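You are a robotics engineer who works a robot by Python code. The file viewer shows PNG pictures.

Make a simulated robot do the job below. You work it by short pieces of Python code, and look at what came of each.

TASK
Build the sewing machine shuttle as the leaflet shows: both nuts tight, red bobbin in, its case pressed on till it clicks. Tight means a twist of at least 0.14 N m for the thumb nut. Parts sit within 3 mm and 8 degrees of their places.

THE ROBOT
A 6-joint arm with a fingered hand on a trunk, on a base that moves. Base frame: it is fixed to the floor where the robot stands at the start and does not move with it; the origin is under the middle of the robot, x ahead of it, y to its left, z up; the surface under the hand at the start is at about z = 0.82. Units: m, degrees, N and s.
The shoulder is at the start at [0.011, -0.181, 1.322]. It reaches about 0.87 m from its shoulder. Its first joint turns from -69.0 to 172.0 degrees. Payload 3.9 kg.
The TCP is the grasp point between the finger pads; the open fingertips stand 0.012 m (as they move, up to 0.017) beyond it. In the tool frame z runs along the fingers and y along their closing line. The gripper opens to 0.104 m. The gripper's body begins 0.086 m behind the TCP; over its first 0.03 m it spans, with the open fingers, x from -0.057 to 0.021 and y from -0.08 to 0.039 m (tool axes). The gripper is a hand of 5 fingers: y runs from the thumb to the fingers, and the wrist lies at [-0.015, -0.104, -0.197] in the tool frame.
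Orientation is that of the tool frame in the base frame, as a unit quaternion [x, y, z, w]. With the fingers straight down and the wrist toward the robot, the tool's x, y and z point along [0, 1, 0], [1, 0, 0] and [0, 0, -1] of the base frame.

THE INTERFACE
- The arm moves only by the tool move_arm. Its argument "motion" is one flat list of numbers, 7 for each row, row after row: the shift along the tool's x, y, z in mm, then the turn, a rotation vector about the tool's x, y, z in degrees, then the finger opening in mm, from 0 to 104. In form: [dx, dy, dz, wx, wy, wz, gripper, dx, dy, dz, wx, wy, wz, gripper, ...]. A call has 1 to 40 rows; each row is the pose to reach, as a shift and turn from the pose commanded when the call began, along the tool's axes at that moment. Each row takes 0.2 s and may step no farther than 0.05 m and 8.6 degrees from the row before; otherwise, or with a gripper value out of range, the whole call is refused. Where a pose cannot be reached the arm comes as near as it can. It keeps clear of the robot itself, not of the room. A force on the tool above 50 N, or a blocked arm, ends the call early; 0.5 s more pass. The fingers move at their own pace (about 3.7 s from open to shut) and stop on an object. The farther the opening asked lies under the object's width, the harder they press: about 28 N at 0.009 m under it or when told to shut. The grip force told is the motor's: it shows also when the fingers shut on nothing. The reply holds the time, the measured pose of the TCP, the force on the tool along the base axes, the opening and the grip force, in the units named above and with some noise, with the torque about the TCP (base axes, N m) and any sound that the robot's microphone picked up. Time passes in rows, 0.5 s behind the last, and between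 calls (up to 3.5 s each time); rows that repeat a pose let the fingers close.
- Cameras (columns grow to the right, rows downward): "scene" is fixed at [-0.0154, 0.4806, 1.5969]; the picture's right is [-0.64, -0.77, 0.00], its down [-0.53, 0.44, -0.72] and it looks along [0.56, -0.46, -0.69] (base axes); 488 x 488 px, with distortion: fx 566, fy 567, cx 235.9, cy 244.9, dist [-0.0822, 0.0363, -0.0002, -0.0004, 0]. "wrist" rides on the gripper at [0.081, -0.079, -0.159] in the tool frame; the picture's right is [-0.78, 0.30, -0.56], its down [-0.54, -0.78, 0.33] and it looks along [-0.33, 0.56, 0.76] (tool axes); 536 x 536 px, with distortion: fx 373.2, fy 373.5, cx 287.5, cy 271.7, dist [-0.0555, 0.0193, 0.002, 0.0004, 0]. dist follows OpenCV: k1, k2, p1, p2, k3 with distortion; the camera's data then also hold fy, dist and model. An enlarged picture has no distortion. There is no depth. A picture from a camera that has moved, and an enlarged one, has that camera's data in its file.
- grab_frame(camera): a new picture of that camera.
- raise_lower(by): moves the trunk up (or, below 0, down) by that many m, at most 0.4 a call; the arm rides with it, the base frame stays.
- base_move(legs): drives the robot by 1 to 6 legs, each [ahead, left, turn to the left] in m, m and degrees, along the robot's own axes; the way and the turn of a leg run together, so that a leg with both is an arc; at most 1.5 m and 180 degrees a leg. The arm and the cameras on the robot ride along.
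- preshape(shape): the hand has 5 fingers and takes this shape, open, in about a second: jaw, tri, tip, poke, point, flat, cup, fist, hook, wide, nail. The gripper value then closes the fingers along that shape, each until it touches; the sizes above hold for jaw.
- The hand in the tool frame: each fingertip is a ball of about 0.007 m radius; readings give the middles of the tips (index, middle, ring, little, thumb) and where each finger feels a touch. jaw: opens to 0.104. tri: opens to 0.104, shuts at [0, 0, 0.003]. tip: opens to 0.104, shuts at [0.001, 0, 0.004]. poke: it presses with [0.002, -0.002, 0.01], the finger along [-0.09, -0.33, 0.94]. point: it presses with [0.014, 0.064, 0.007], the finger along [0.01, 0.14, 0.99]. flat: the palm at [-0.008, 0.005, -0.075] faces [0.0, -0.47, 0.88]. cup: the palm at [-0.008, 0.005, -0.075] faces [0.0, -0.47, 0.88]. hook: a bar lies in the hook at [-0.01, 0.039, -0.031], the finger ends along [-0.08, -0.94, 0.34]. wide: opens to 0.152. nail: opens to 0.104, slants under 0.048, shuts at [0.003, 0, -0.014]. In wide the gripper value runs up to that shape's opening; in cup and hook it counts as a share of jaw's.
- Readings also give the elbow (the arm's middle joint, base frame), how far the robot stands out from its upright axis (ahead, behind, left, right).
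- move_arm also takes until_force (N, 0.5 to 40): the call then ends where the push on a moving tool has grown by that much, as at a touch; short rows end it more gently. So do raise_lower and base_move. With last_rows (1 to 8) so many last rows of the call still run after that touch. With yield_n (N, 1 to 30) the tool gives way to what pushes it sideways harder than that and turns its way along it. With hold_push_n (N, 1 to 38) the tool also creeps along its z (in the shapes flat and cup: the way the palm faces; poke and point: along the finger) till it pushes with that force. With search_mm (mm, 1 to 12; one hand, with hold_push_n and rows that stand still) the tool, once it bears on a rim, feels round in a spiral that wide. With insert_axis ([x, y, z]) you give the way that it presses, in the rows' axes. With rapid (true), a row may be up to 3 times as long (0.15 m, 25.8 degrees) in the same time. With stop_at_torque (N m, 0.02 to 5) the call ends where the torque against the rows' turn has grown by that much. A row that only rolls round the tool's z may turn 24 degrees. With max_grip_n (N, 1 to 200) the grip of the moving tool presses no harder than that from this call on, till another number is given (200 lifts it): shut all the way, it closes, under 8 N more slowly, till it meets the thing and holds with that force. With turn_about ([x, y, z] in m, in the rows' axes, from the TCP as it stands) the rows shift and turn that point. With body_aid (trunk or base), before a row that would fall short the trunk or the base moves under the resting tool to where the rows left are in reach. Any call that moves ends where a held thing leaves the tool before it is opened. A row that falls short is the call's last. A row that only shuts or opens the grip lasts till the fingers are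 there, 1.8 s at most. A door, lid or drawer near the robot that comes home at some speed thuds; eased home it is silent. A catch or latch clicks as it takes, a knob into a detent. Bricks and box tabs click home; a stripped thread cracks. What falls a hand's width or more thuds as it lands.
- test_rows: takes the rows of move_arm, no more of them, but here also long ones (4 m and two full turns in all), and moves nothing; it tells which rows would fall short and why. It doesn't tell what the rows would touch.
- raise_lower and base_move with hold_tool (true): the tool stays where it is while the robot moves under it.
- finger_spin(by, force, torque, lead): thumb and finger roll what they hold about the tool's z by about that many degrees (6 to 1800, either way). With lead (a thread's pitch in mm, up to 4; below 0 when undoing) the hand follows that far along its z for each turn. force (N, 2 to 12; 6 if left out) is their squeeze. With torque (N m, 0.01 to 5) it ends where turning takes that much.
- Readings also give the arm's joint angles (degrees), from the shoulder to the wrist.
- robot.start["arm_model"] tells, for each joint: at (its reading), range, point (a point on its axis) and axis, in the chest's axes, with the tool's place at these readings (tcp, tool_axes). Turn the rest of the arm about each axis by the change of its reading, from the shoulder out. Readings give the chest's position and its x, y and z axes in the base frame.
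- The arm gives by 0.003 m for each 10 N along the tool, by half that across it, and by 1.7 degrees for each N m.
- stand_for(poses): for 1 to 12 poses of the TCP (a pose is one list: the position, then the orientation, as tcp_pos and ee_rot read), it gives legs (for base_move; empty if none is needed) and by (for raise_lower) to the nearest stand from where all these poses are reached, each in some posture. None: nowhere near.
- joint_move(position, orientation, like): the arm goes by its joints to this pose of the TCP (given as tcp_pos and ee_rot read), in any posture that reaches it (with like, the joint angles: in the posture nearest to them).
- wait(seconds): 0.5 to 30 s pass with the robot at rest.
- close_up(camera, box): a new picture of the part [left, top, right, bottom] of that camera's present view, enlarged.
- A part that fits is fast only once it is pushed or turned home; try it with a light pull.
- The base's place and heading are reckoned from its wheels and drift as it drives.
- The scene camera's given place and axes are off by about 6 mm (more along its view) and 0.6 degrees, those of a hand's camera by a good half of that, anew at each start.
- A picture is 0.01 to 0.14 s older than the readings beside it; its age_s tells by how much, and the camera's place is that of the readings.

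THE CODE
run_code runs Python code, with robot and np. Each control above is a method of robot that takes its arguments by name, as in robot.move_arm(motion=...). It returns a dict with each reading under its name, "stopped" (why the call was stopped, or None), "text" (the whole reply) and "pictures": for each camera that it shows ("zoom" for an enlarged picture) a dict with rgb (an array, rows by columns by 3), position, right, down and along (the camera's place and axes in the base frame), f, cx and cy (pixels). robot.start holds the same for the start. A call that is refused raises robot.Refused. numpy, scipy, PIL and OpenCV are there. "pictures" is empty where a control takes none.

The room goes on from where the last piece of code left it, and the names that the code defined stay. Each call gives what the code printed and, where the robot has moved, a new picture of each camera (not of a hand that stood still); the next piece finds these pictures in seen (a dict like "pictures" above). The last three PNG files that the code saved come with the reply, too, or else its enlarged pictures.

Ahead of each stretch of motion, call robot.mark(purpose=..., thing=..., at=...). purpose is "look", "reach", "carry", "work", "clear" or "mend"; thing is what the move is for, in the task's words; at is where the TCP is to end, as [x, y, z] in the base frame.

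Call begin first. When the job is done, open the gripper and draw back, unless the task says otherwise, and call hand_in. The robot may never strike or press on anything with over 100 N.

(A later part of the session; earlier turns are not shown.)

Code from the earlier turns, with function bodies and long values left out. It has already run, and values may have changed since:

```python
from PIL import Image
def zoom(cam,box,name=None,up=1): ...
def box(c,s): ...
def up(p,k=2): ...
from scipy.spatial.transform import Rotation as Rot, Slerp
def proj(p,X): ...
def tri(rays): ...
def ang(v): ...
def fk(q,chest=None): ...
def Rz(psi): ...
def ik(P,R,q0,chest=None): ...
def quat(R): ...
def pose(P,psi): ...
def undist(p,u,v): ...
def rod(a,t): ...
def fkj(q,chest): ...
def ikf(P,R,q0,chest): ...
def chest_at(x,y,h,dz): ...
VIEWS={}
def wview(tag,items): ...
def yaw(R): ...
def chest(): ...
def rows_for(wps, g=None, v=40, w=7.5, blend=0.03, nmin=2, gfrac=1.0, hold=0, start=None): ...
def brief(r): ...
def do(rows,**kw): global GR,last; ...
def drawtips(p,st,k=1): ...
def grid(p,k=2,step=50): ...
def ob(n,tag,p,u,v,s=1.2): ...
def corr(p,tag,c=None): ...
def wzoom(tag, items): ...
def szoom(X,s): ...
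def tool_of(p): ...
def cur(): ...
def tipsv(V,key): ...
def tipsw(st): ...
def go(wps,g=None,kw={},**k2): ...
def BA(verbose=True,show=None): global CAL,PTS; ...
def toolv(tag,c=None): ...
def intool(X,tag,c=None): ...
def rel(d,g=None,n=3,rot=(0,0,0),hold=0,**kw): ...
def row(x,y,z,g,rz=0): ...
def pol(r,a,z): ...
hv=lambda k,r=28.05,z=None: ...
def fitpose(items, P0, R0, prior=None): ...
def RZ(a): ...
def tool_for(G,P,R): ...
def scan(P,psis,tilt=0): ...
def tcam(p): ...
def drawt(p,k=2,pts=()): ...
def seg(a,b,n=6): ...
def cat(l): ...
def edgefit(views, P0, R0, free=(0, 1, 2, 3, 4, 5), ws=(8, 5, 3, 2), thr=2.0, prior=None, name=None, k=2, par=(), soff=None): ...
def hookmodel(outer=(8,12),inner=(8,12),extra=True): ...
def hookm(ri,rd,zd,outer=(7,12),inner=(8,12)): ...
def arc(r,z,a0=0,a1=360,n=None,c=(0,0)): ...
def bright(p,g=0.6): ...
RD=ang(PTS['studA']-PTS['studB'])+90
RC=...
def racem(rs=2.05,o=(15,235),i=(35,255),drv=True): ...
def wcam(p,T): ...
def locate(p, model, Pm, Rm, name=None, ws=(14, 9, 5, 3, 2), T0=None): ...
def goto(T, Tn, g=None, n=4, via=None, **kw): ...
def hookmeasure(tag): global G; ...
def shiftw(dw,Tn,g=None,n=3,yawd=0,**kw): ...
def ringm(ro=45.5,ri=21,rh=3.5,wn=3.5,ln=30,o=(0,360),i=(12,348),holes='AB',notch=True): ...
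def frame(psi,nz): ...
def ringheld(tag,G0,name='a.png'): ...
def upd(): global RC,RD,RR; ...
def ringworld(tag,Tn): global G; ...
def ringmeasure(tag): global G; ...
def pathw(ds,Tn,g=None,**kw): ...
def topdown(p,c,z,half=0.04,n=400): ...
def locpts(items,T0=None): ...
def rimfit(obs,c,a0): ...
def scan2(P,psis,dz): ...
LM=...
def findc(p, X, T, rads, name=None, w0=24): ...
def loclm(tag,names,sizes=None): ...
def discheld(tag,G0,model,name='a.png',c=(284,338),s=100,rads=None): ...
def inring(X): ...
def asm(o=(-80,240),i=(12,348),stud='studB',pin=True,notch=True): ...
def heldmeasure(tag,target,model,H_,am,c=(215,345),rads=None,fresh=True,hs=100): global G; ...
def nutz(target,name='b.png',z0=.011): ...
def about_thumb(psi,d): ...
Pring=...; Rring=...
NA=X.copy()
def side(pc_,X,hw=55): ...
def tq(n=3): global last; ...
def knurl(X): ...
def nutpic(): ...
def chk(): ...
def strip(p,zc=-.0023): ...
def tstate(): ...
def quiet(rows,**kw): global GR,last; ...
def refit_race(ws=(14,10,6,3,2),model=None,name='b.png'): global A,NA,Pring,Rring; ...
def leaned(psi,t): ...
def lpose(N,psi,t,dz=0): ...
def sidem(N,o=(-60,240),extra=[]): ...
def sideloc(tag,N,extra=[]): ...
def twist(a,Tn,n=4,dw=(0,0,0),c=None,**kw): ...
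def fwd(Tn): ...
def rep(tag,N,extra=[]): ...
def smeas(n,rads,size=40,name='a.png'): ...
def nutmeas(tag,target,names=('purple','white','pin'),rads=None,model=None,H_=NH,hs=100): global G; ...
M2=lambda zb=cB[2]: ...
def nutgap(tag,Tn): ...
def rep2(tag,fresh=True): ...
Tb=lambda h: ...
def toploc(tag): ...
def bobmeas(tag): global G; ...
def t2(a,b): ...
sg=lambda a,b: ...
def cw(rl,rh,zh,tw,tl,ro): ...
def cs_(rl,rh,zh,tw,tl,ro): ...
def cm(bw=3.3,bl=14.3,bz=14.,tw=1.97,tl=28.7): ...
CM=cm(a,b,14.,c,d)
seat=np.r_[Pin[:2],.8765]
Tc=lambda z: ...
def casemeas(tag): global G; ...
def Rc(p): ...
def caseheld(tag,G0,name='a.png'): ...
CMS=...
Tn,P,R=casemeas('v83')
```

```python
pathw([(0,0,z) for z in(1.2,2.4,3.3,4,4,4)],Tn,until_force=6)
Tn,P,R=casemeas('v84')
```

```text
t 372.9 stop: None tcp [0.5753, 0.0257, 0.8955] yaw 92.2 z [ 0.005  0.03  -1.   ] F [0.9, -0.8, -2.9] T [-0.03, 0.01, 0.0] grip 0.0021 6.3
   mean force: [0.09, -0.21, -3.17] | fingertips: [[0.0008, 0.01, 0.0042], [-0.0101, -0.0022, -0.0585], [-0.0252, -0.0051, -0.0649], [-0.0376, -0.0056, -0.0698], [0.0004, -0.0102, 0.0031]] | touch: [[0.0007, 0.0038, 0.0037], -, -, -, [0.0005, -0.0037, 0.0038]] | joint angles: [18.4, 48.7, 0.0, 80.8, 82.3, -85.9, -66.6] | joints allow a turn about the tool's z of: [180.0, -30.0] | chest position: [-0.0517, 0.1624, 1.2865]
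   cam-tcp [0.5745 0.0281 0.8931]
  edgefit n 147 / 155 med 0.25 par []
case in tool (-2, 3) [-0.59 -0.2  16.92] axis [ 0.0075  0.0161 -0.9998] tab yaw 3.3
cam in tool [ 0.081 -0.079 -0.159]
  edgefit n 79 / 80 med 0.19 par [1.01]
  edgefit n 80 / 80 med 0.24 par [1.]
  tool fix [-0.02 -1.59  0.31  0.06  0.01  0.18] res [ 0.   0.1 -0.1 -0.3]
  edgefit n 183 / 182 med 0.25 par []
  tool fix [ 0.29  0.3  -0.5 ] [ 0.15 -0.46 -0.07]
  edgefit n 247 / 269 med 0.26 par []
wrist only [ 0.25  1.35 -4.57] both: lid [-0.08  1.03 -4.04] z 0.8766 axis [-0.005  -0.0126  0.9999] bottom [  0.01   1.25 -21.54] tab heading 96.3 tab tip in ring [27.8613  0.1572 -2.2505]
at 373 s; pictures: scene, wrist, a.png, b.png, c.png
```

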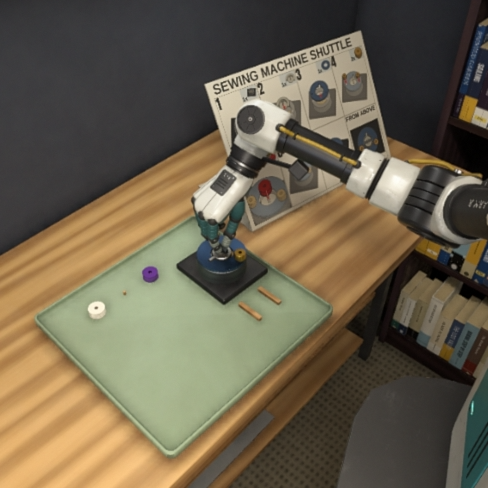

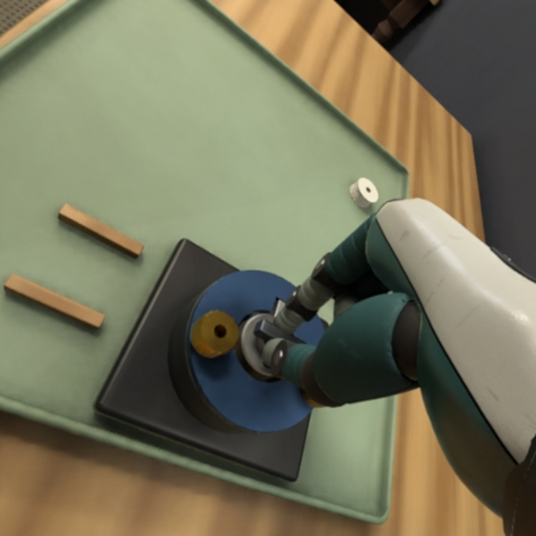

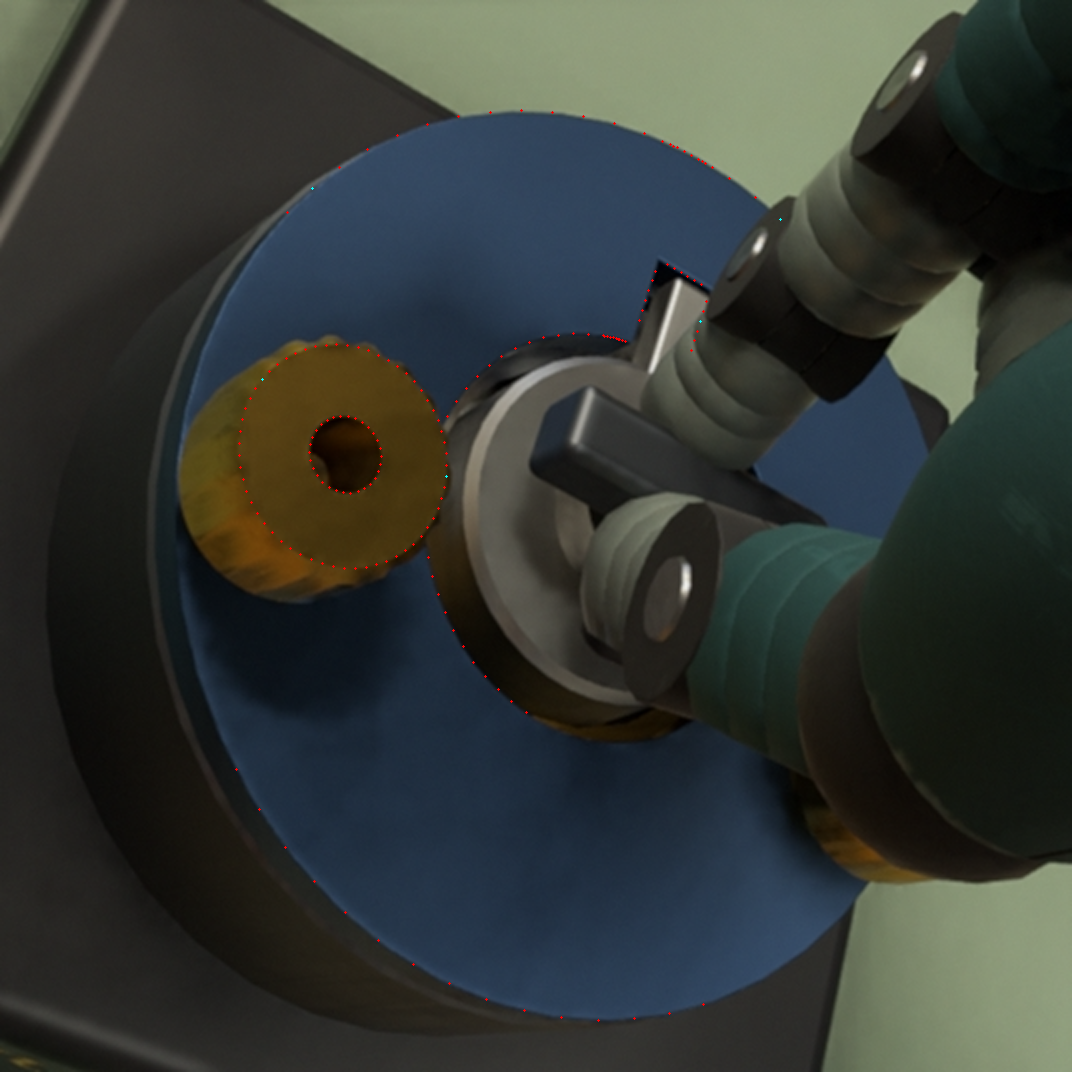

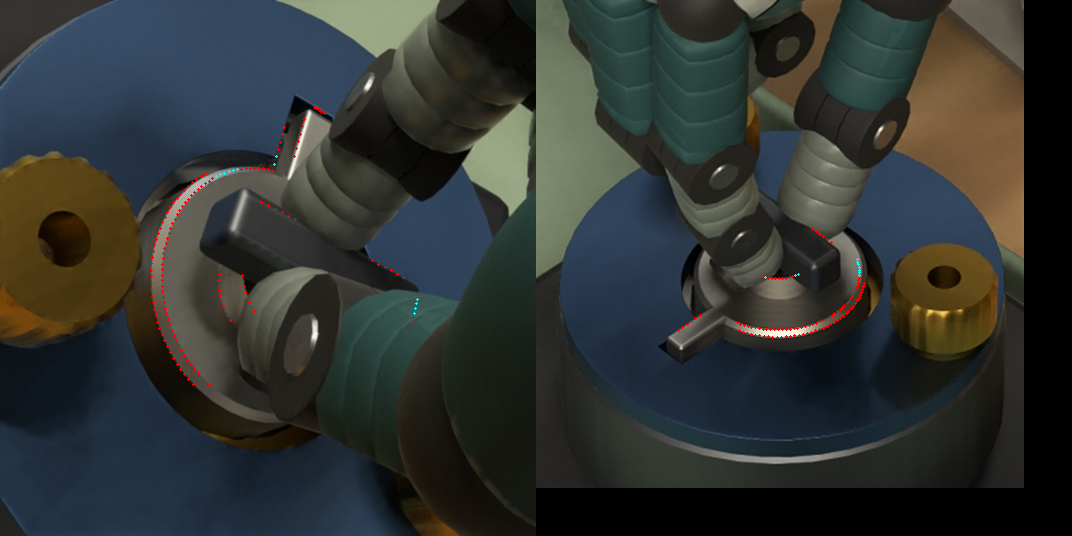

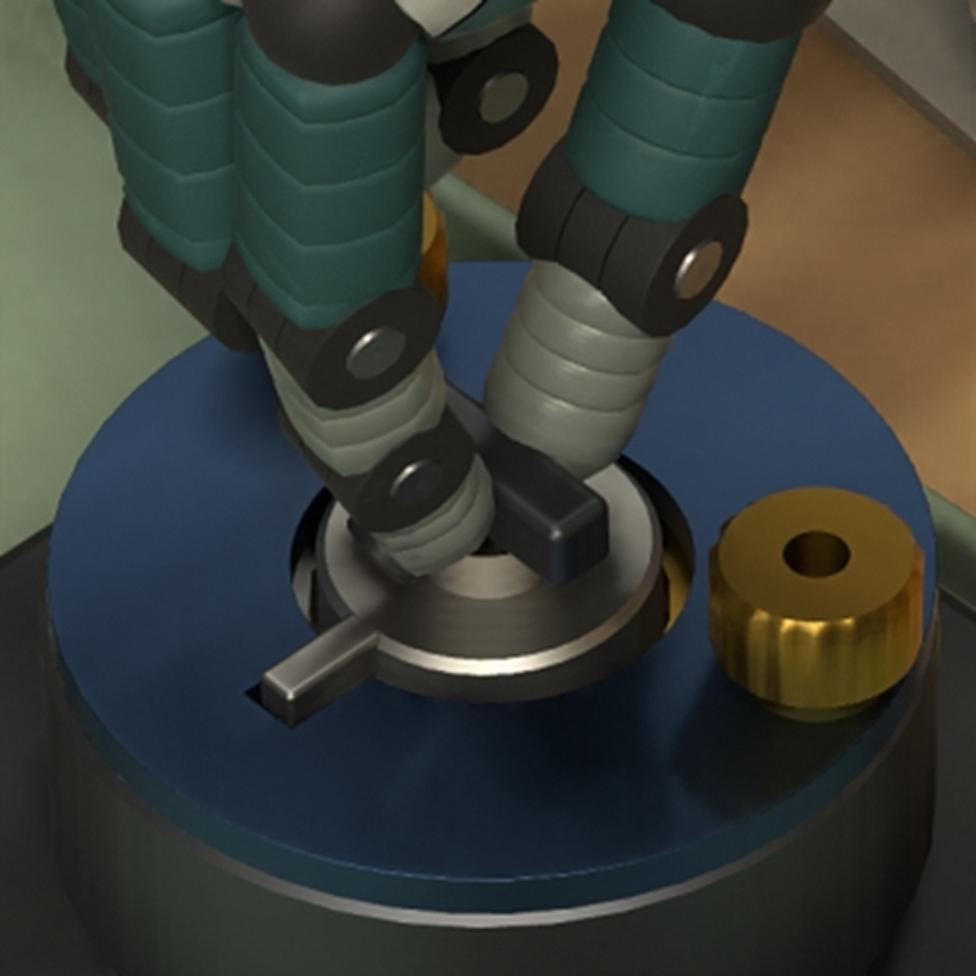

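```python
P,R=cur();Pend=np.array([.50,-.02,1.0])
robot.mark(purpose='clear',thing='bobbin case',at=[float(x) for x in P+[0,0,.07]])
ds=[(0,0,-1.5,0),(0,0,-2.5,0),(0,0,-2.5,30),(0,0,-2.5,30),(0,0,-2.5,30),(0,0,-1,30),(0,0,8,30),(0,0,28,30),(0,0,52,30),(0,0,70,30)]
do([row(*(np.array(d[:3],float)@Tn[1]),d[3]) for d in ds])
refit_race(name='c.png');Pin=PTS['pin']
Tn=toploc('v85');wzoom('v85',{'case':(seat,130)})
s=szoom(Pin+[0,0,.002],55);q=corr(s,'s')
P,R=edgefit([(wcam(VIEWS['v85']['case'],Tn),CM),(q,CMS)],Pin+np.array([-.34,.95,-4.8])*1e-3,RZ(95.8),name='c.png',k=1,ws=(4,3,2))
print('lid',(P-Pin)*1e3,P,R[:,2],ang(R[:,0]),'vs race centre',(P-RC)*1e3)
Image.fromarray(up(s,2)).save('b.png');Image.fromarray(up(VIEWS['v85']['case'],2)).save('a.png')
```

```text
t 376.1 stop: None tcp [0.5777, 0.0279, 0.9674] yaw 92.2 z [ 0.007  0.03  -1.   ] F [-0.5, -0.1, -0.1] T [0.02, 0.0, 0.01] grip 0.0316 0.1
   fingertips: [[-0.0001, 0.0221, 0.0043], [-0.0078, -0.0046, -0.0468], [-0.0258, -0.0078, -0.0561], [-0.0367, -0.0074, -0.0622], [-0.0002, -0.0234, 0.0031]] | joint angles: [20.7, 54.9, 0.0, 87.6, 87.9, -89.0, -58.7] | joints allow a turn about the tool's z of: [150.0, -20.0] | chest position: [-0.0527, 0.1631, 1.2868]
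  edgefit n 145 / 165 med 0.25 par []
ring moved [0.0072 0.074  0.    ] -7.999343832670704
RC [0.5753 0.0264 0.8695] 87.15200805712233 pin [-0.0003 -0.5875 11.1456]
cam in tool [ 0.081 -0.079 -0.159]
  edgefit n 80 / 80 med 0.2 par [1.01]
  edgefit n 80 / 80 med 0.24 par [1.]
  tool fix [ 0.27 -1.19  0.98  0.07 -0.    0.14] res [ 0.   0.2  0.  -0.3]
  edgefit n 96 / 182 med 0.24 par []
  tool fix [ 0.74 -0.81 -2.21] [ 0.98  0.04 -1.32]
cam in tool [ 0.081 -0.079 -0.159]
  edgefit n 251 / 260 med 0.22 par []
lid [ 0.298   0.9719 -4.9533] [0.5756 0.0268 0.8757] [ 0.0037 -0.0128  0.9999] 94.40760124175912 vs race centre [0.2977 0.3843 6.1923]
at 376 s; pictures: scene, wrist, c.png, b.png, a.png
```

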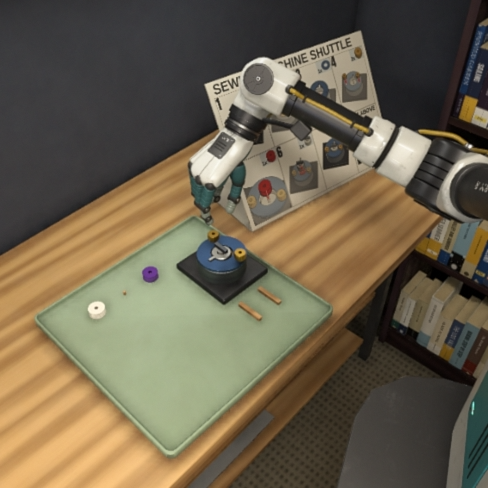

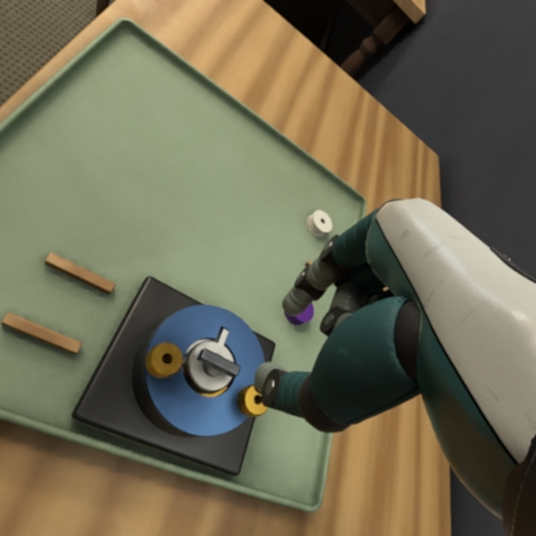

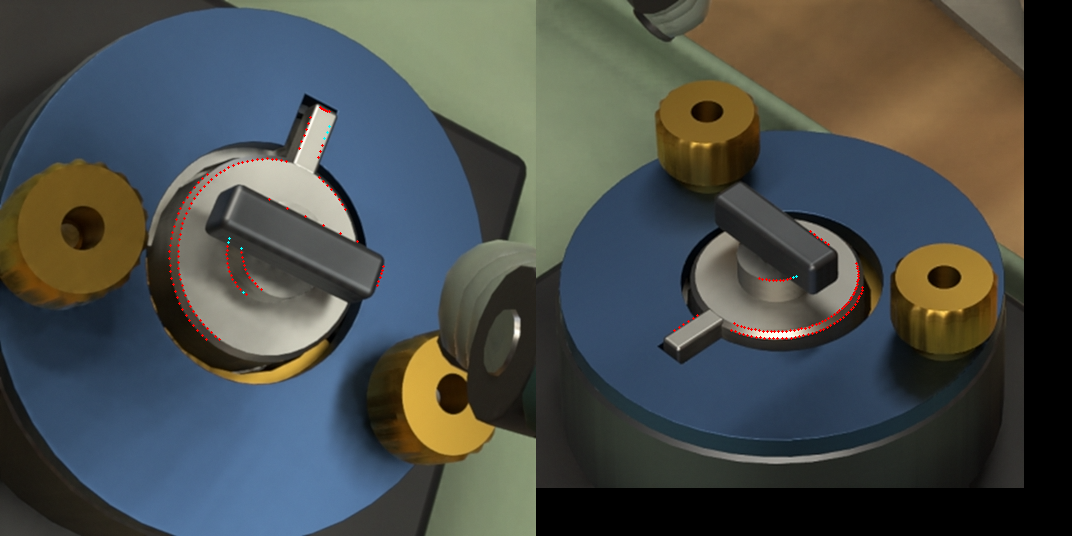

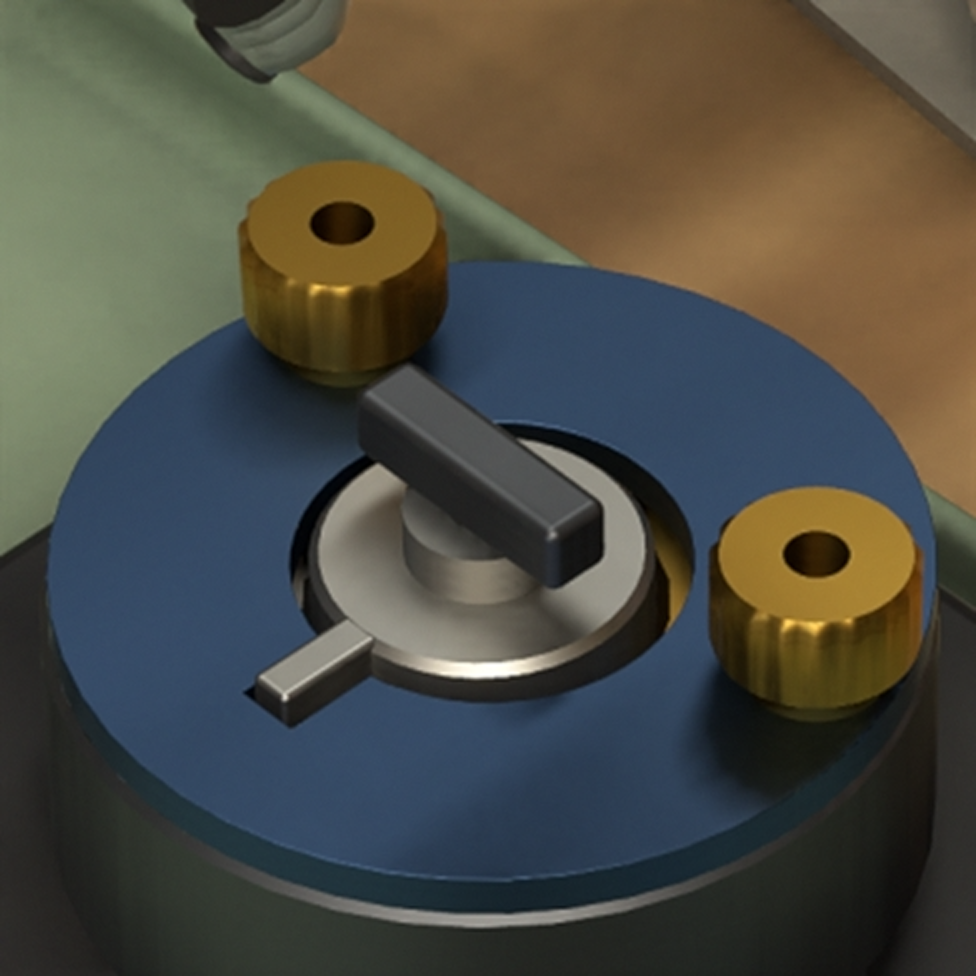

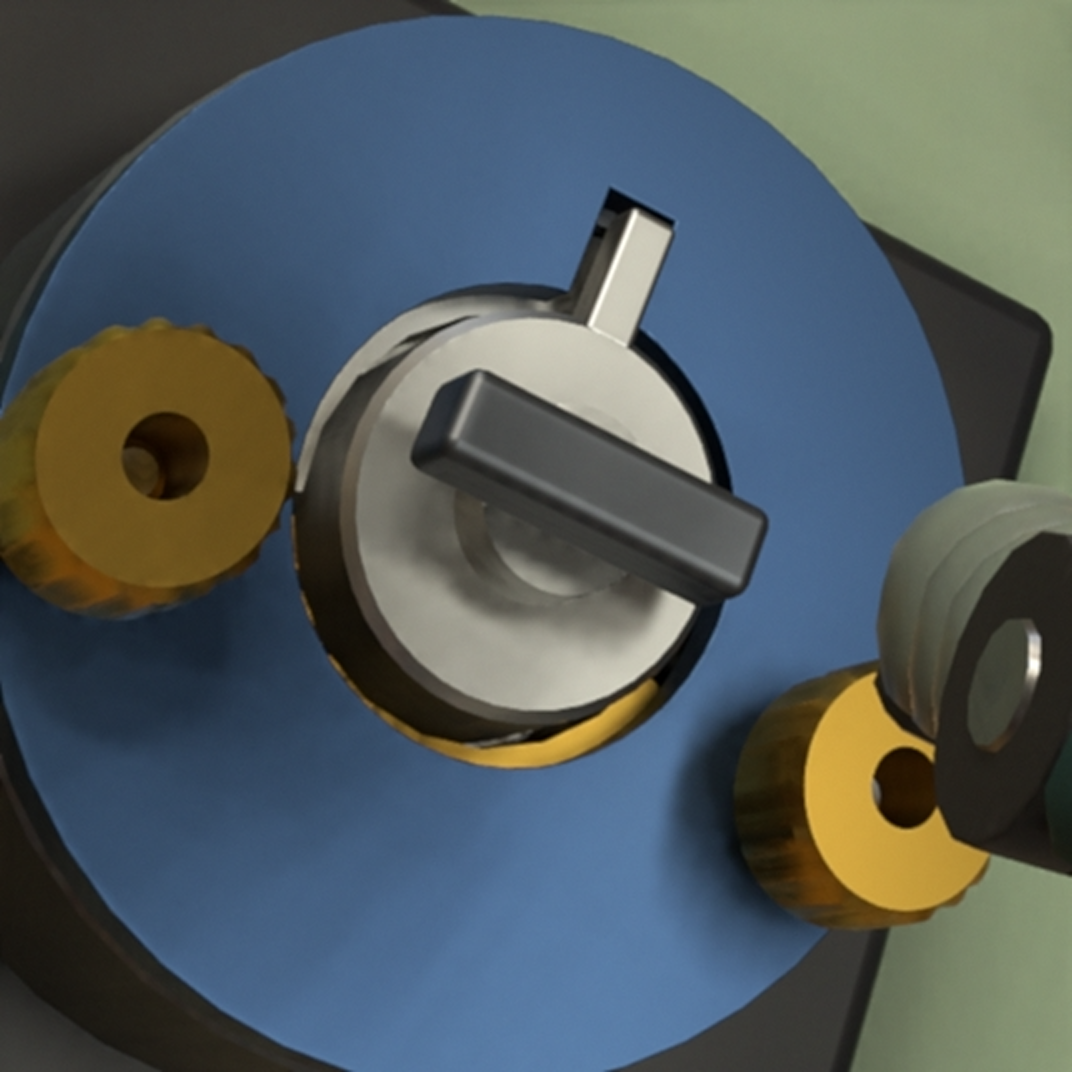

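```python
Rfix=Rot.from_euler('z',7.999343832670704,degrees=True).as_matrix()
for n in('pin','studA','studB'): PTS[n]=Pring+Rfix@(PTS[n]-Pring)
NA=Pring+Rfix@(NA-Pring);Rring=Rfix@Rring;upd();Pin=PTS['pin']
nutz(PTS['studA'],z0=.008);nutz(PTS['studB'],z0=.008)
Tn=toploc('v85')
P,R=edgefit([(wcam(VIEWS['v85']['case'],Tn),CM),(q,CMS)],Pin+np.array([.2,.95,-4.8])*1e-3,RZ(95.),name='c.png',k=1,ws=(4,3,2))
print('lid',(P-Pin)*1e3,P,R[:,2],ang(R[:,0]),'vs race centre',(P-RC)*1e3,'notch',RD)
smeas('purple',LM['purple'],name='b.png');smeas('white',LM['white'],name='b.png')
Image.fromarray(up(zoom('scene',[305,105,395,195]),2)).save('a.png')
Image.fromarray(up(zoom('scene',[20,150,350,480]),2)).save('b.png')
```

```text
RC [0.5752 0.0264 0.8695] 95.15135188979302 pin [ 0.0815 -0.5819 11.1456]
  edgefit n 80 / 80 med 0.23 par [1.01]
nut top above stud top mm 7.65 miss px 0.7
  edgefit n 79 / 80 med 0.24 par [1.01]
nut top above stud top mm 8.0 miss px 1.8
cam in tool [ 0.081 -0.079 -0.159]
  edgefit n 80 / 80 med 0.16 par [1.01]
  edgefit n 80 / 80 med 0.24 par [1.]
  tool fix [ 0.27 -1.19  0.98  0.07 -0.    0.14] res [ 0.   0.2  0.  -0.3]
  edgefit n 159 / 182 med 0.22 par []
  tool fix [ 0.1  -0.07 -1.48] [ 0.42 -0.27 -0.09]
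  edgefit n 255 / 260 med 0.23 par []
lid [ 0.2646  0.9568 -4.6962] [0.5756 0.0268 0.8759] [-0.009  -0.0038  1.    ] 95.33697824757498 vs race centre [0.3461 0.3749 6.4494] notch 95.15135188979302
  edgefit n 80 / 80 med 0.24 par [1.]
purple [0.6467 0.1374 0.8392] [ 0.2999 -0.6031  0.    ]
  edgefit n 80 / 80 med 0.01 par [1.]
white [0.6329 0.2567 0.8392] [ 0.3398 -0.5605  0.    ]
at 376 s; pictures: c.png, a.png, b.png
```

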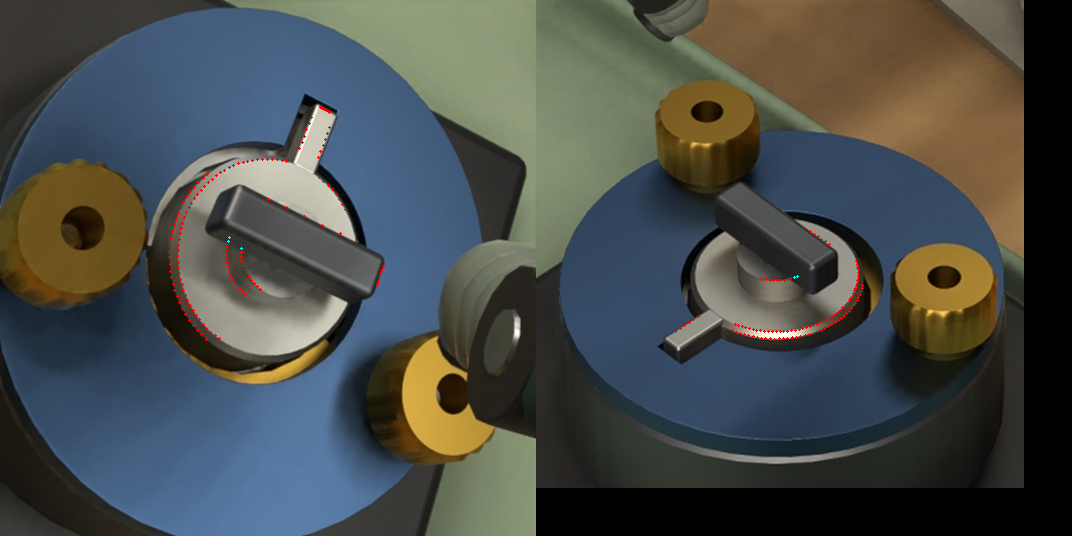

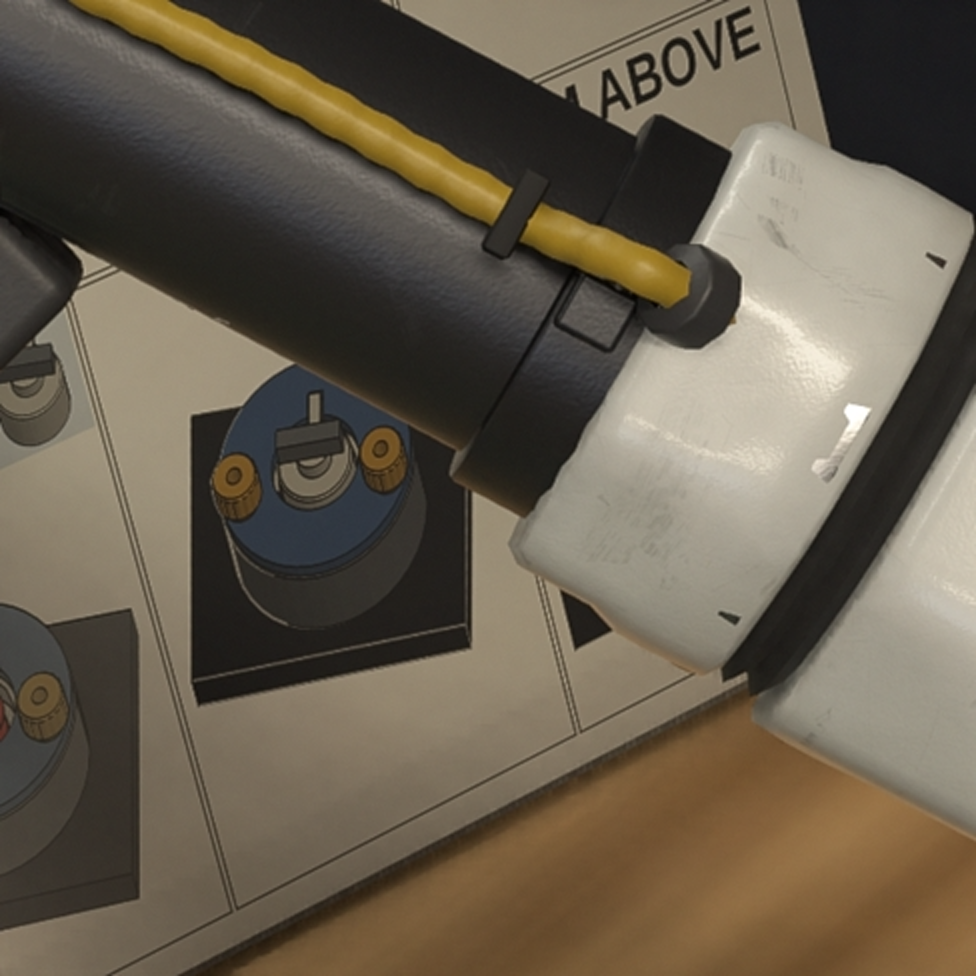

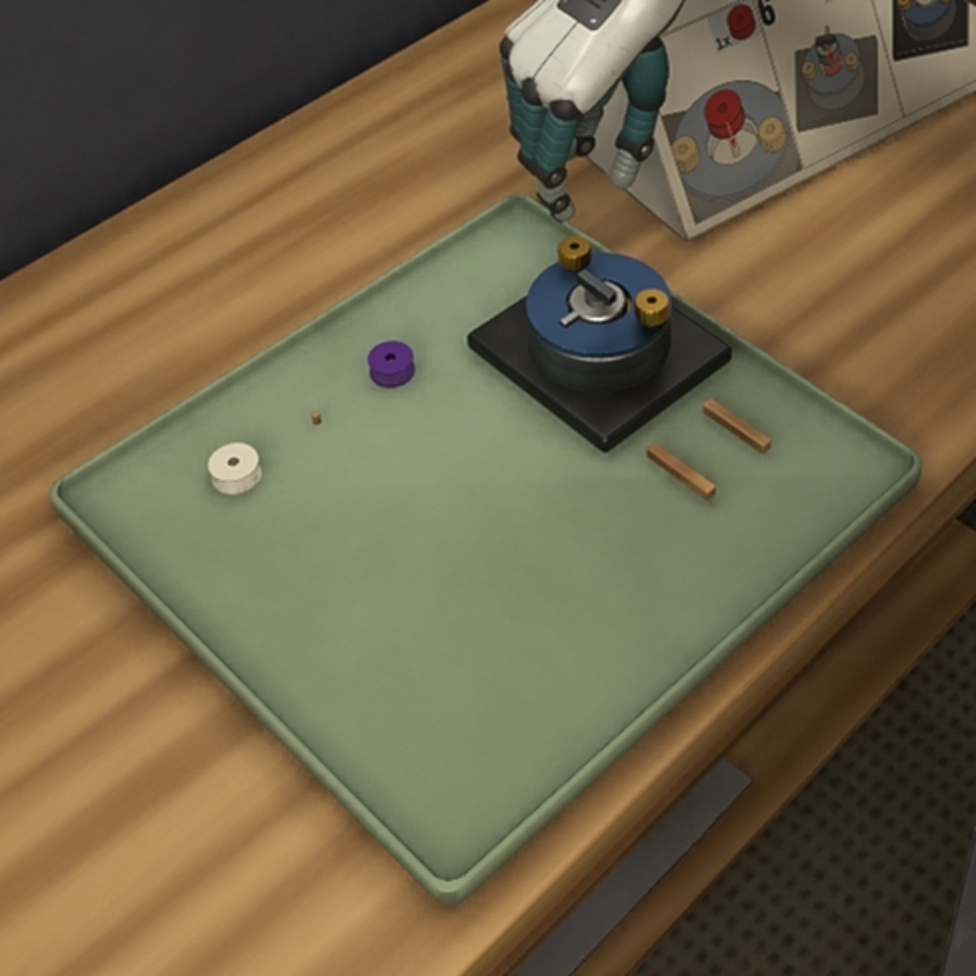

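```python
P,R=cur();Pe=P+[-.06,0,.06]
robot.mark(purpose='clear',thing='sewing machine shuttle',at=[float(x) for x in Pe])
go([(Pe,80)],g=70,v=25)
Image.fromarray(up(szoom(Pin+[0,0,.002],55),2)).save('a.png')
```

```text
rows 6 margin -99
Traceback (most recent call last):
  File "code154", line 3, in <module>
    go([(Pe,80)],g=70,v=25)
    ~~^^^^^^^^^^^^^^^^^^^^^
  File "code21", line 22, in go
    assert mm>1
           ^^^^
AssertionError
at 376 s; pictures: none, as the robot has not moved
```

```python
for d,psi in [((-.04,0,.05),92),((0,0,.06),92),((-.02,.05,.06),85),((-.04,.06,.05),80),((0,.04,.06),80)]:
    rows,mm=rows_for([(P+np.array(d),psi)],70,v=25)
    print(d,psi,round(mm),robot.test_rows(motion=[float(x) for r_ in rows for x in r_])['text'][:200])
```

```text
(-0.04, 0, 0.05) 92 26 every row is in reach
fingertips at the last pose, as now bent (base frame): [[0.535, 0.049, 1.013], [0.544, 0.023, 1.064], [0.561, 0.021, 1.073], [0.573, 0.021, 1.079], [0.537, 0.004, 1.014]]
(0, 0, 0.06) 92 20 every row is in reach
fingertips at the last pose, as now bent (base frame): [[0.575, 0.049, 1.023], [0.584, 0.024, 1.074], [0.601, 0.021, 1.083], [0.613, 0.021, 1.089], [0.577, 0.004, 1.024]]
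(-0.02, 0.05, 0.06) 85 25 every row is in reach
fingertips at the last pose, as now bent (base frame): [[0.558, 0.099, 1.023], [0.564, 0.073, 1.074], [0.58, 0.068, 1.083], [0.592, 0.066, 1.089], [0.554, 0.054, 1.024]]
(-0.04, 0.06, 0.05) 80 27 every row is in reach
fingertips at the last pose, as now bent (base frame): [[0.54, 0.109, 1.013], [0.543, 0.082, 1.064], [0.56, 0.076, 1.073], [0.571, 0.073, 1.079], [0.532, 0.064, 1.014]]
(0, 0.04, 0.06) 80 26 every row is in reach
fingertips at the last pose, as now bent (base frame): [[0.58, 0.089, 1.023], [0.583, 0.062, 1.074], [0.599, 0.056, 1.083], [0.611, 0.053, 1.089], [0.572, 0.044, 1.024]]
at 376 s; pictures: scene, wrist
```

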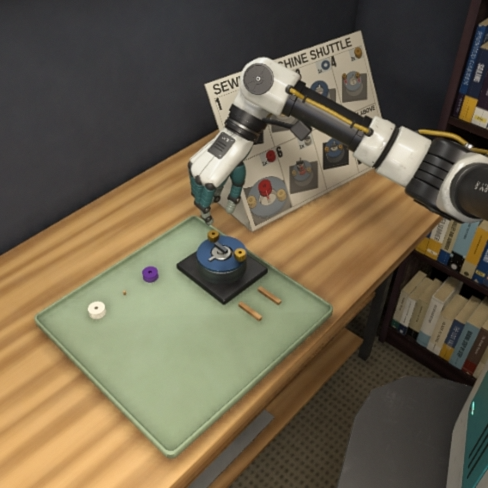

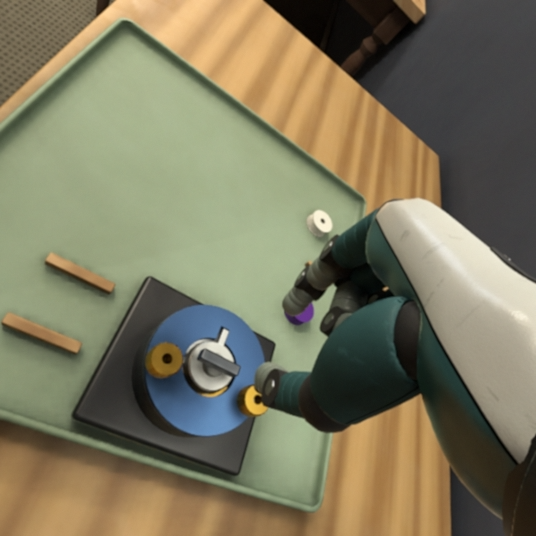

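```python
Pe=P+[-.02,.05,.06]
robot.mark(purpose='clear',thing='sewing machine shuttle',at=[float(x) for x in Pe])
go([(Pe,85)],g=70,v=25)
Image.fromarray(up(szoom(Pin+[0,0,.002],55),2)).save('a.png')
```

```text
rows 5 margin 25.4
t 377.6 stop: None tcp [0.5571, 0.0761, 1.0289] yaw 85.2 z [ 0.  0. -1.] F [-0.3, 0.4, 0.6] T [-0.02, 0.03, -0.03] grip 0.0689 0.1
   fingertips: [[-0.0002, 0.042, 0.0042], [-0.0078, -0.0046, -0.0468], [-0.0258, -0.0078, -0.0561], [-0.0367, -0.0074, -0.0622], [0.0001, -0.0435, 0.003]] | joint angles: [22.0, 55.2, 0.0, 102.2, 84.3, -89.2, -37.5] | joints allow a turn about the tool's z of: [120.0, -30.0] | chest position: [-0.0527, 0.1633, 1.2868]
   cam-tcp [0.5564 0.078  1.0252] err mm [ 0.8 -0.9 -0.4] yaw 85.20 z [-0.      0.0019 -1.    ]
at 378 s; pictures: scene, wrist, a.png
```

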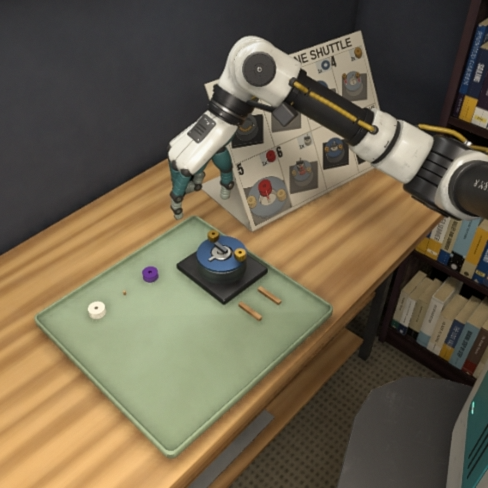

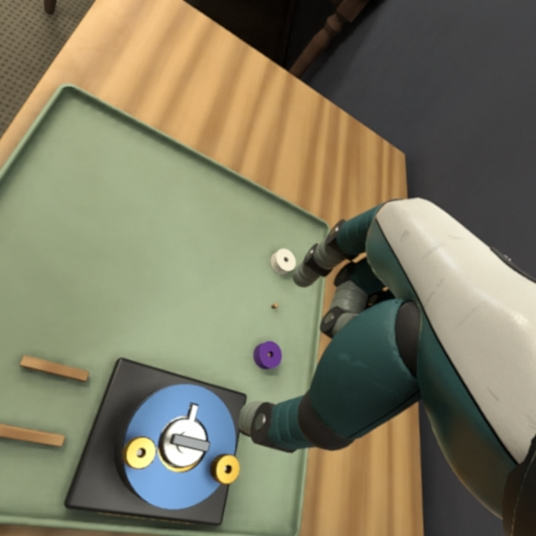

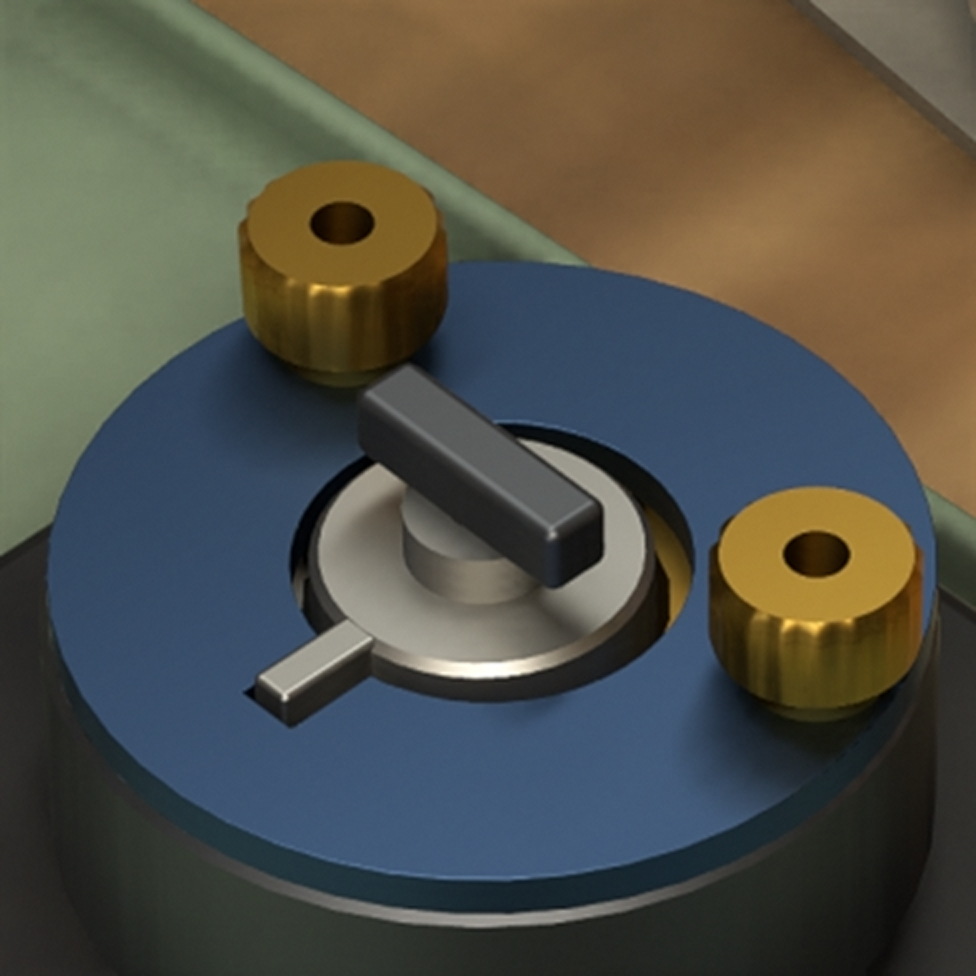

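Request:
hand_in()

```text
Handed in.
```

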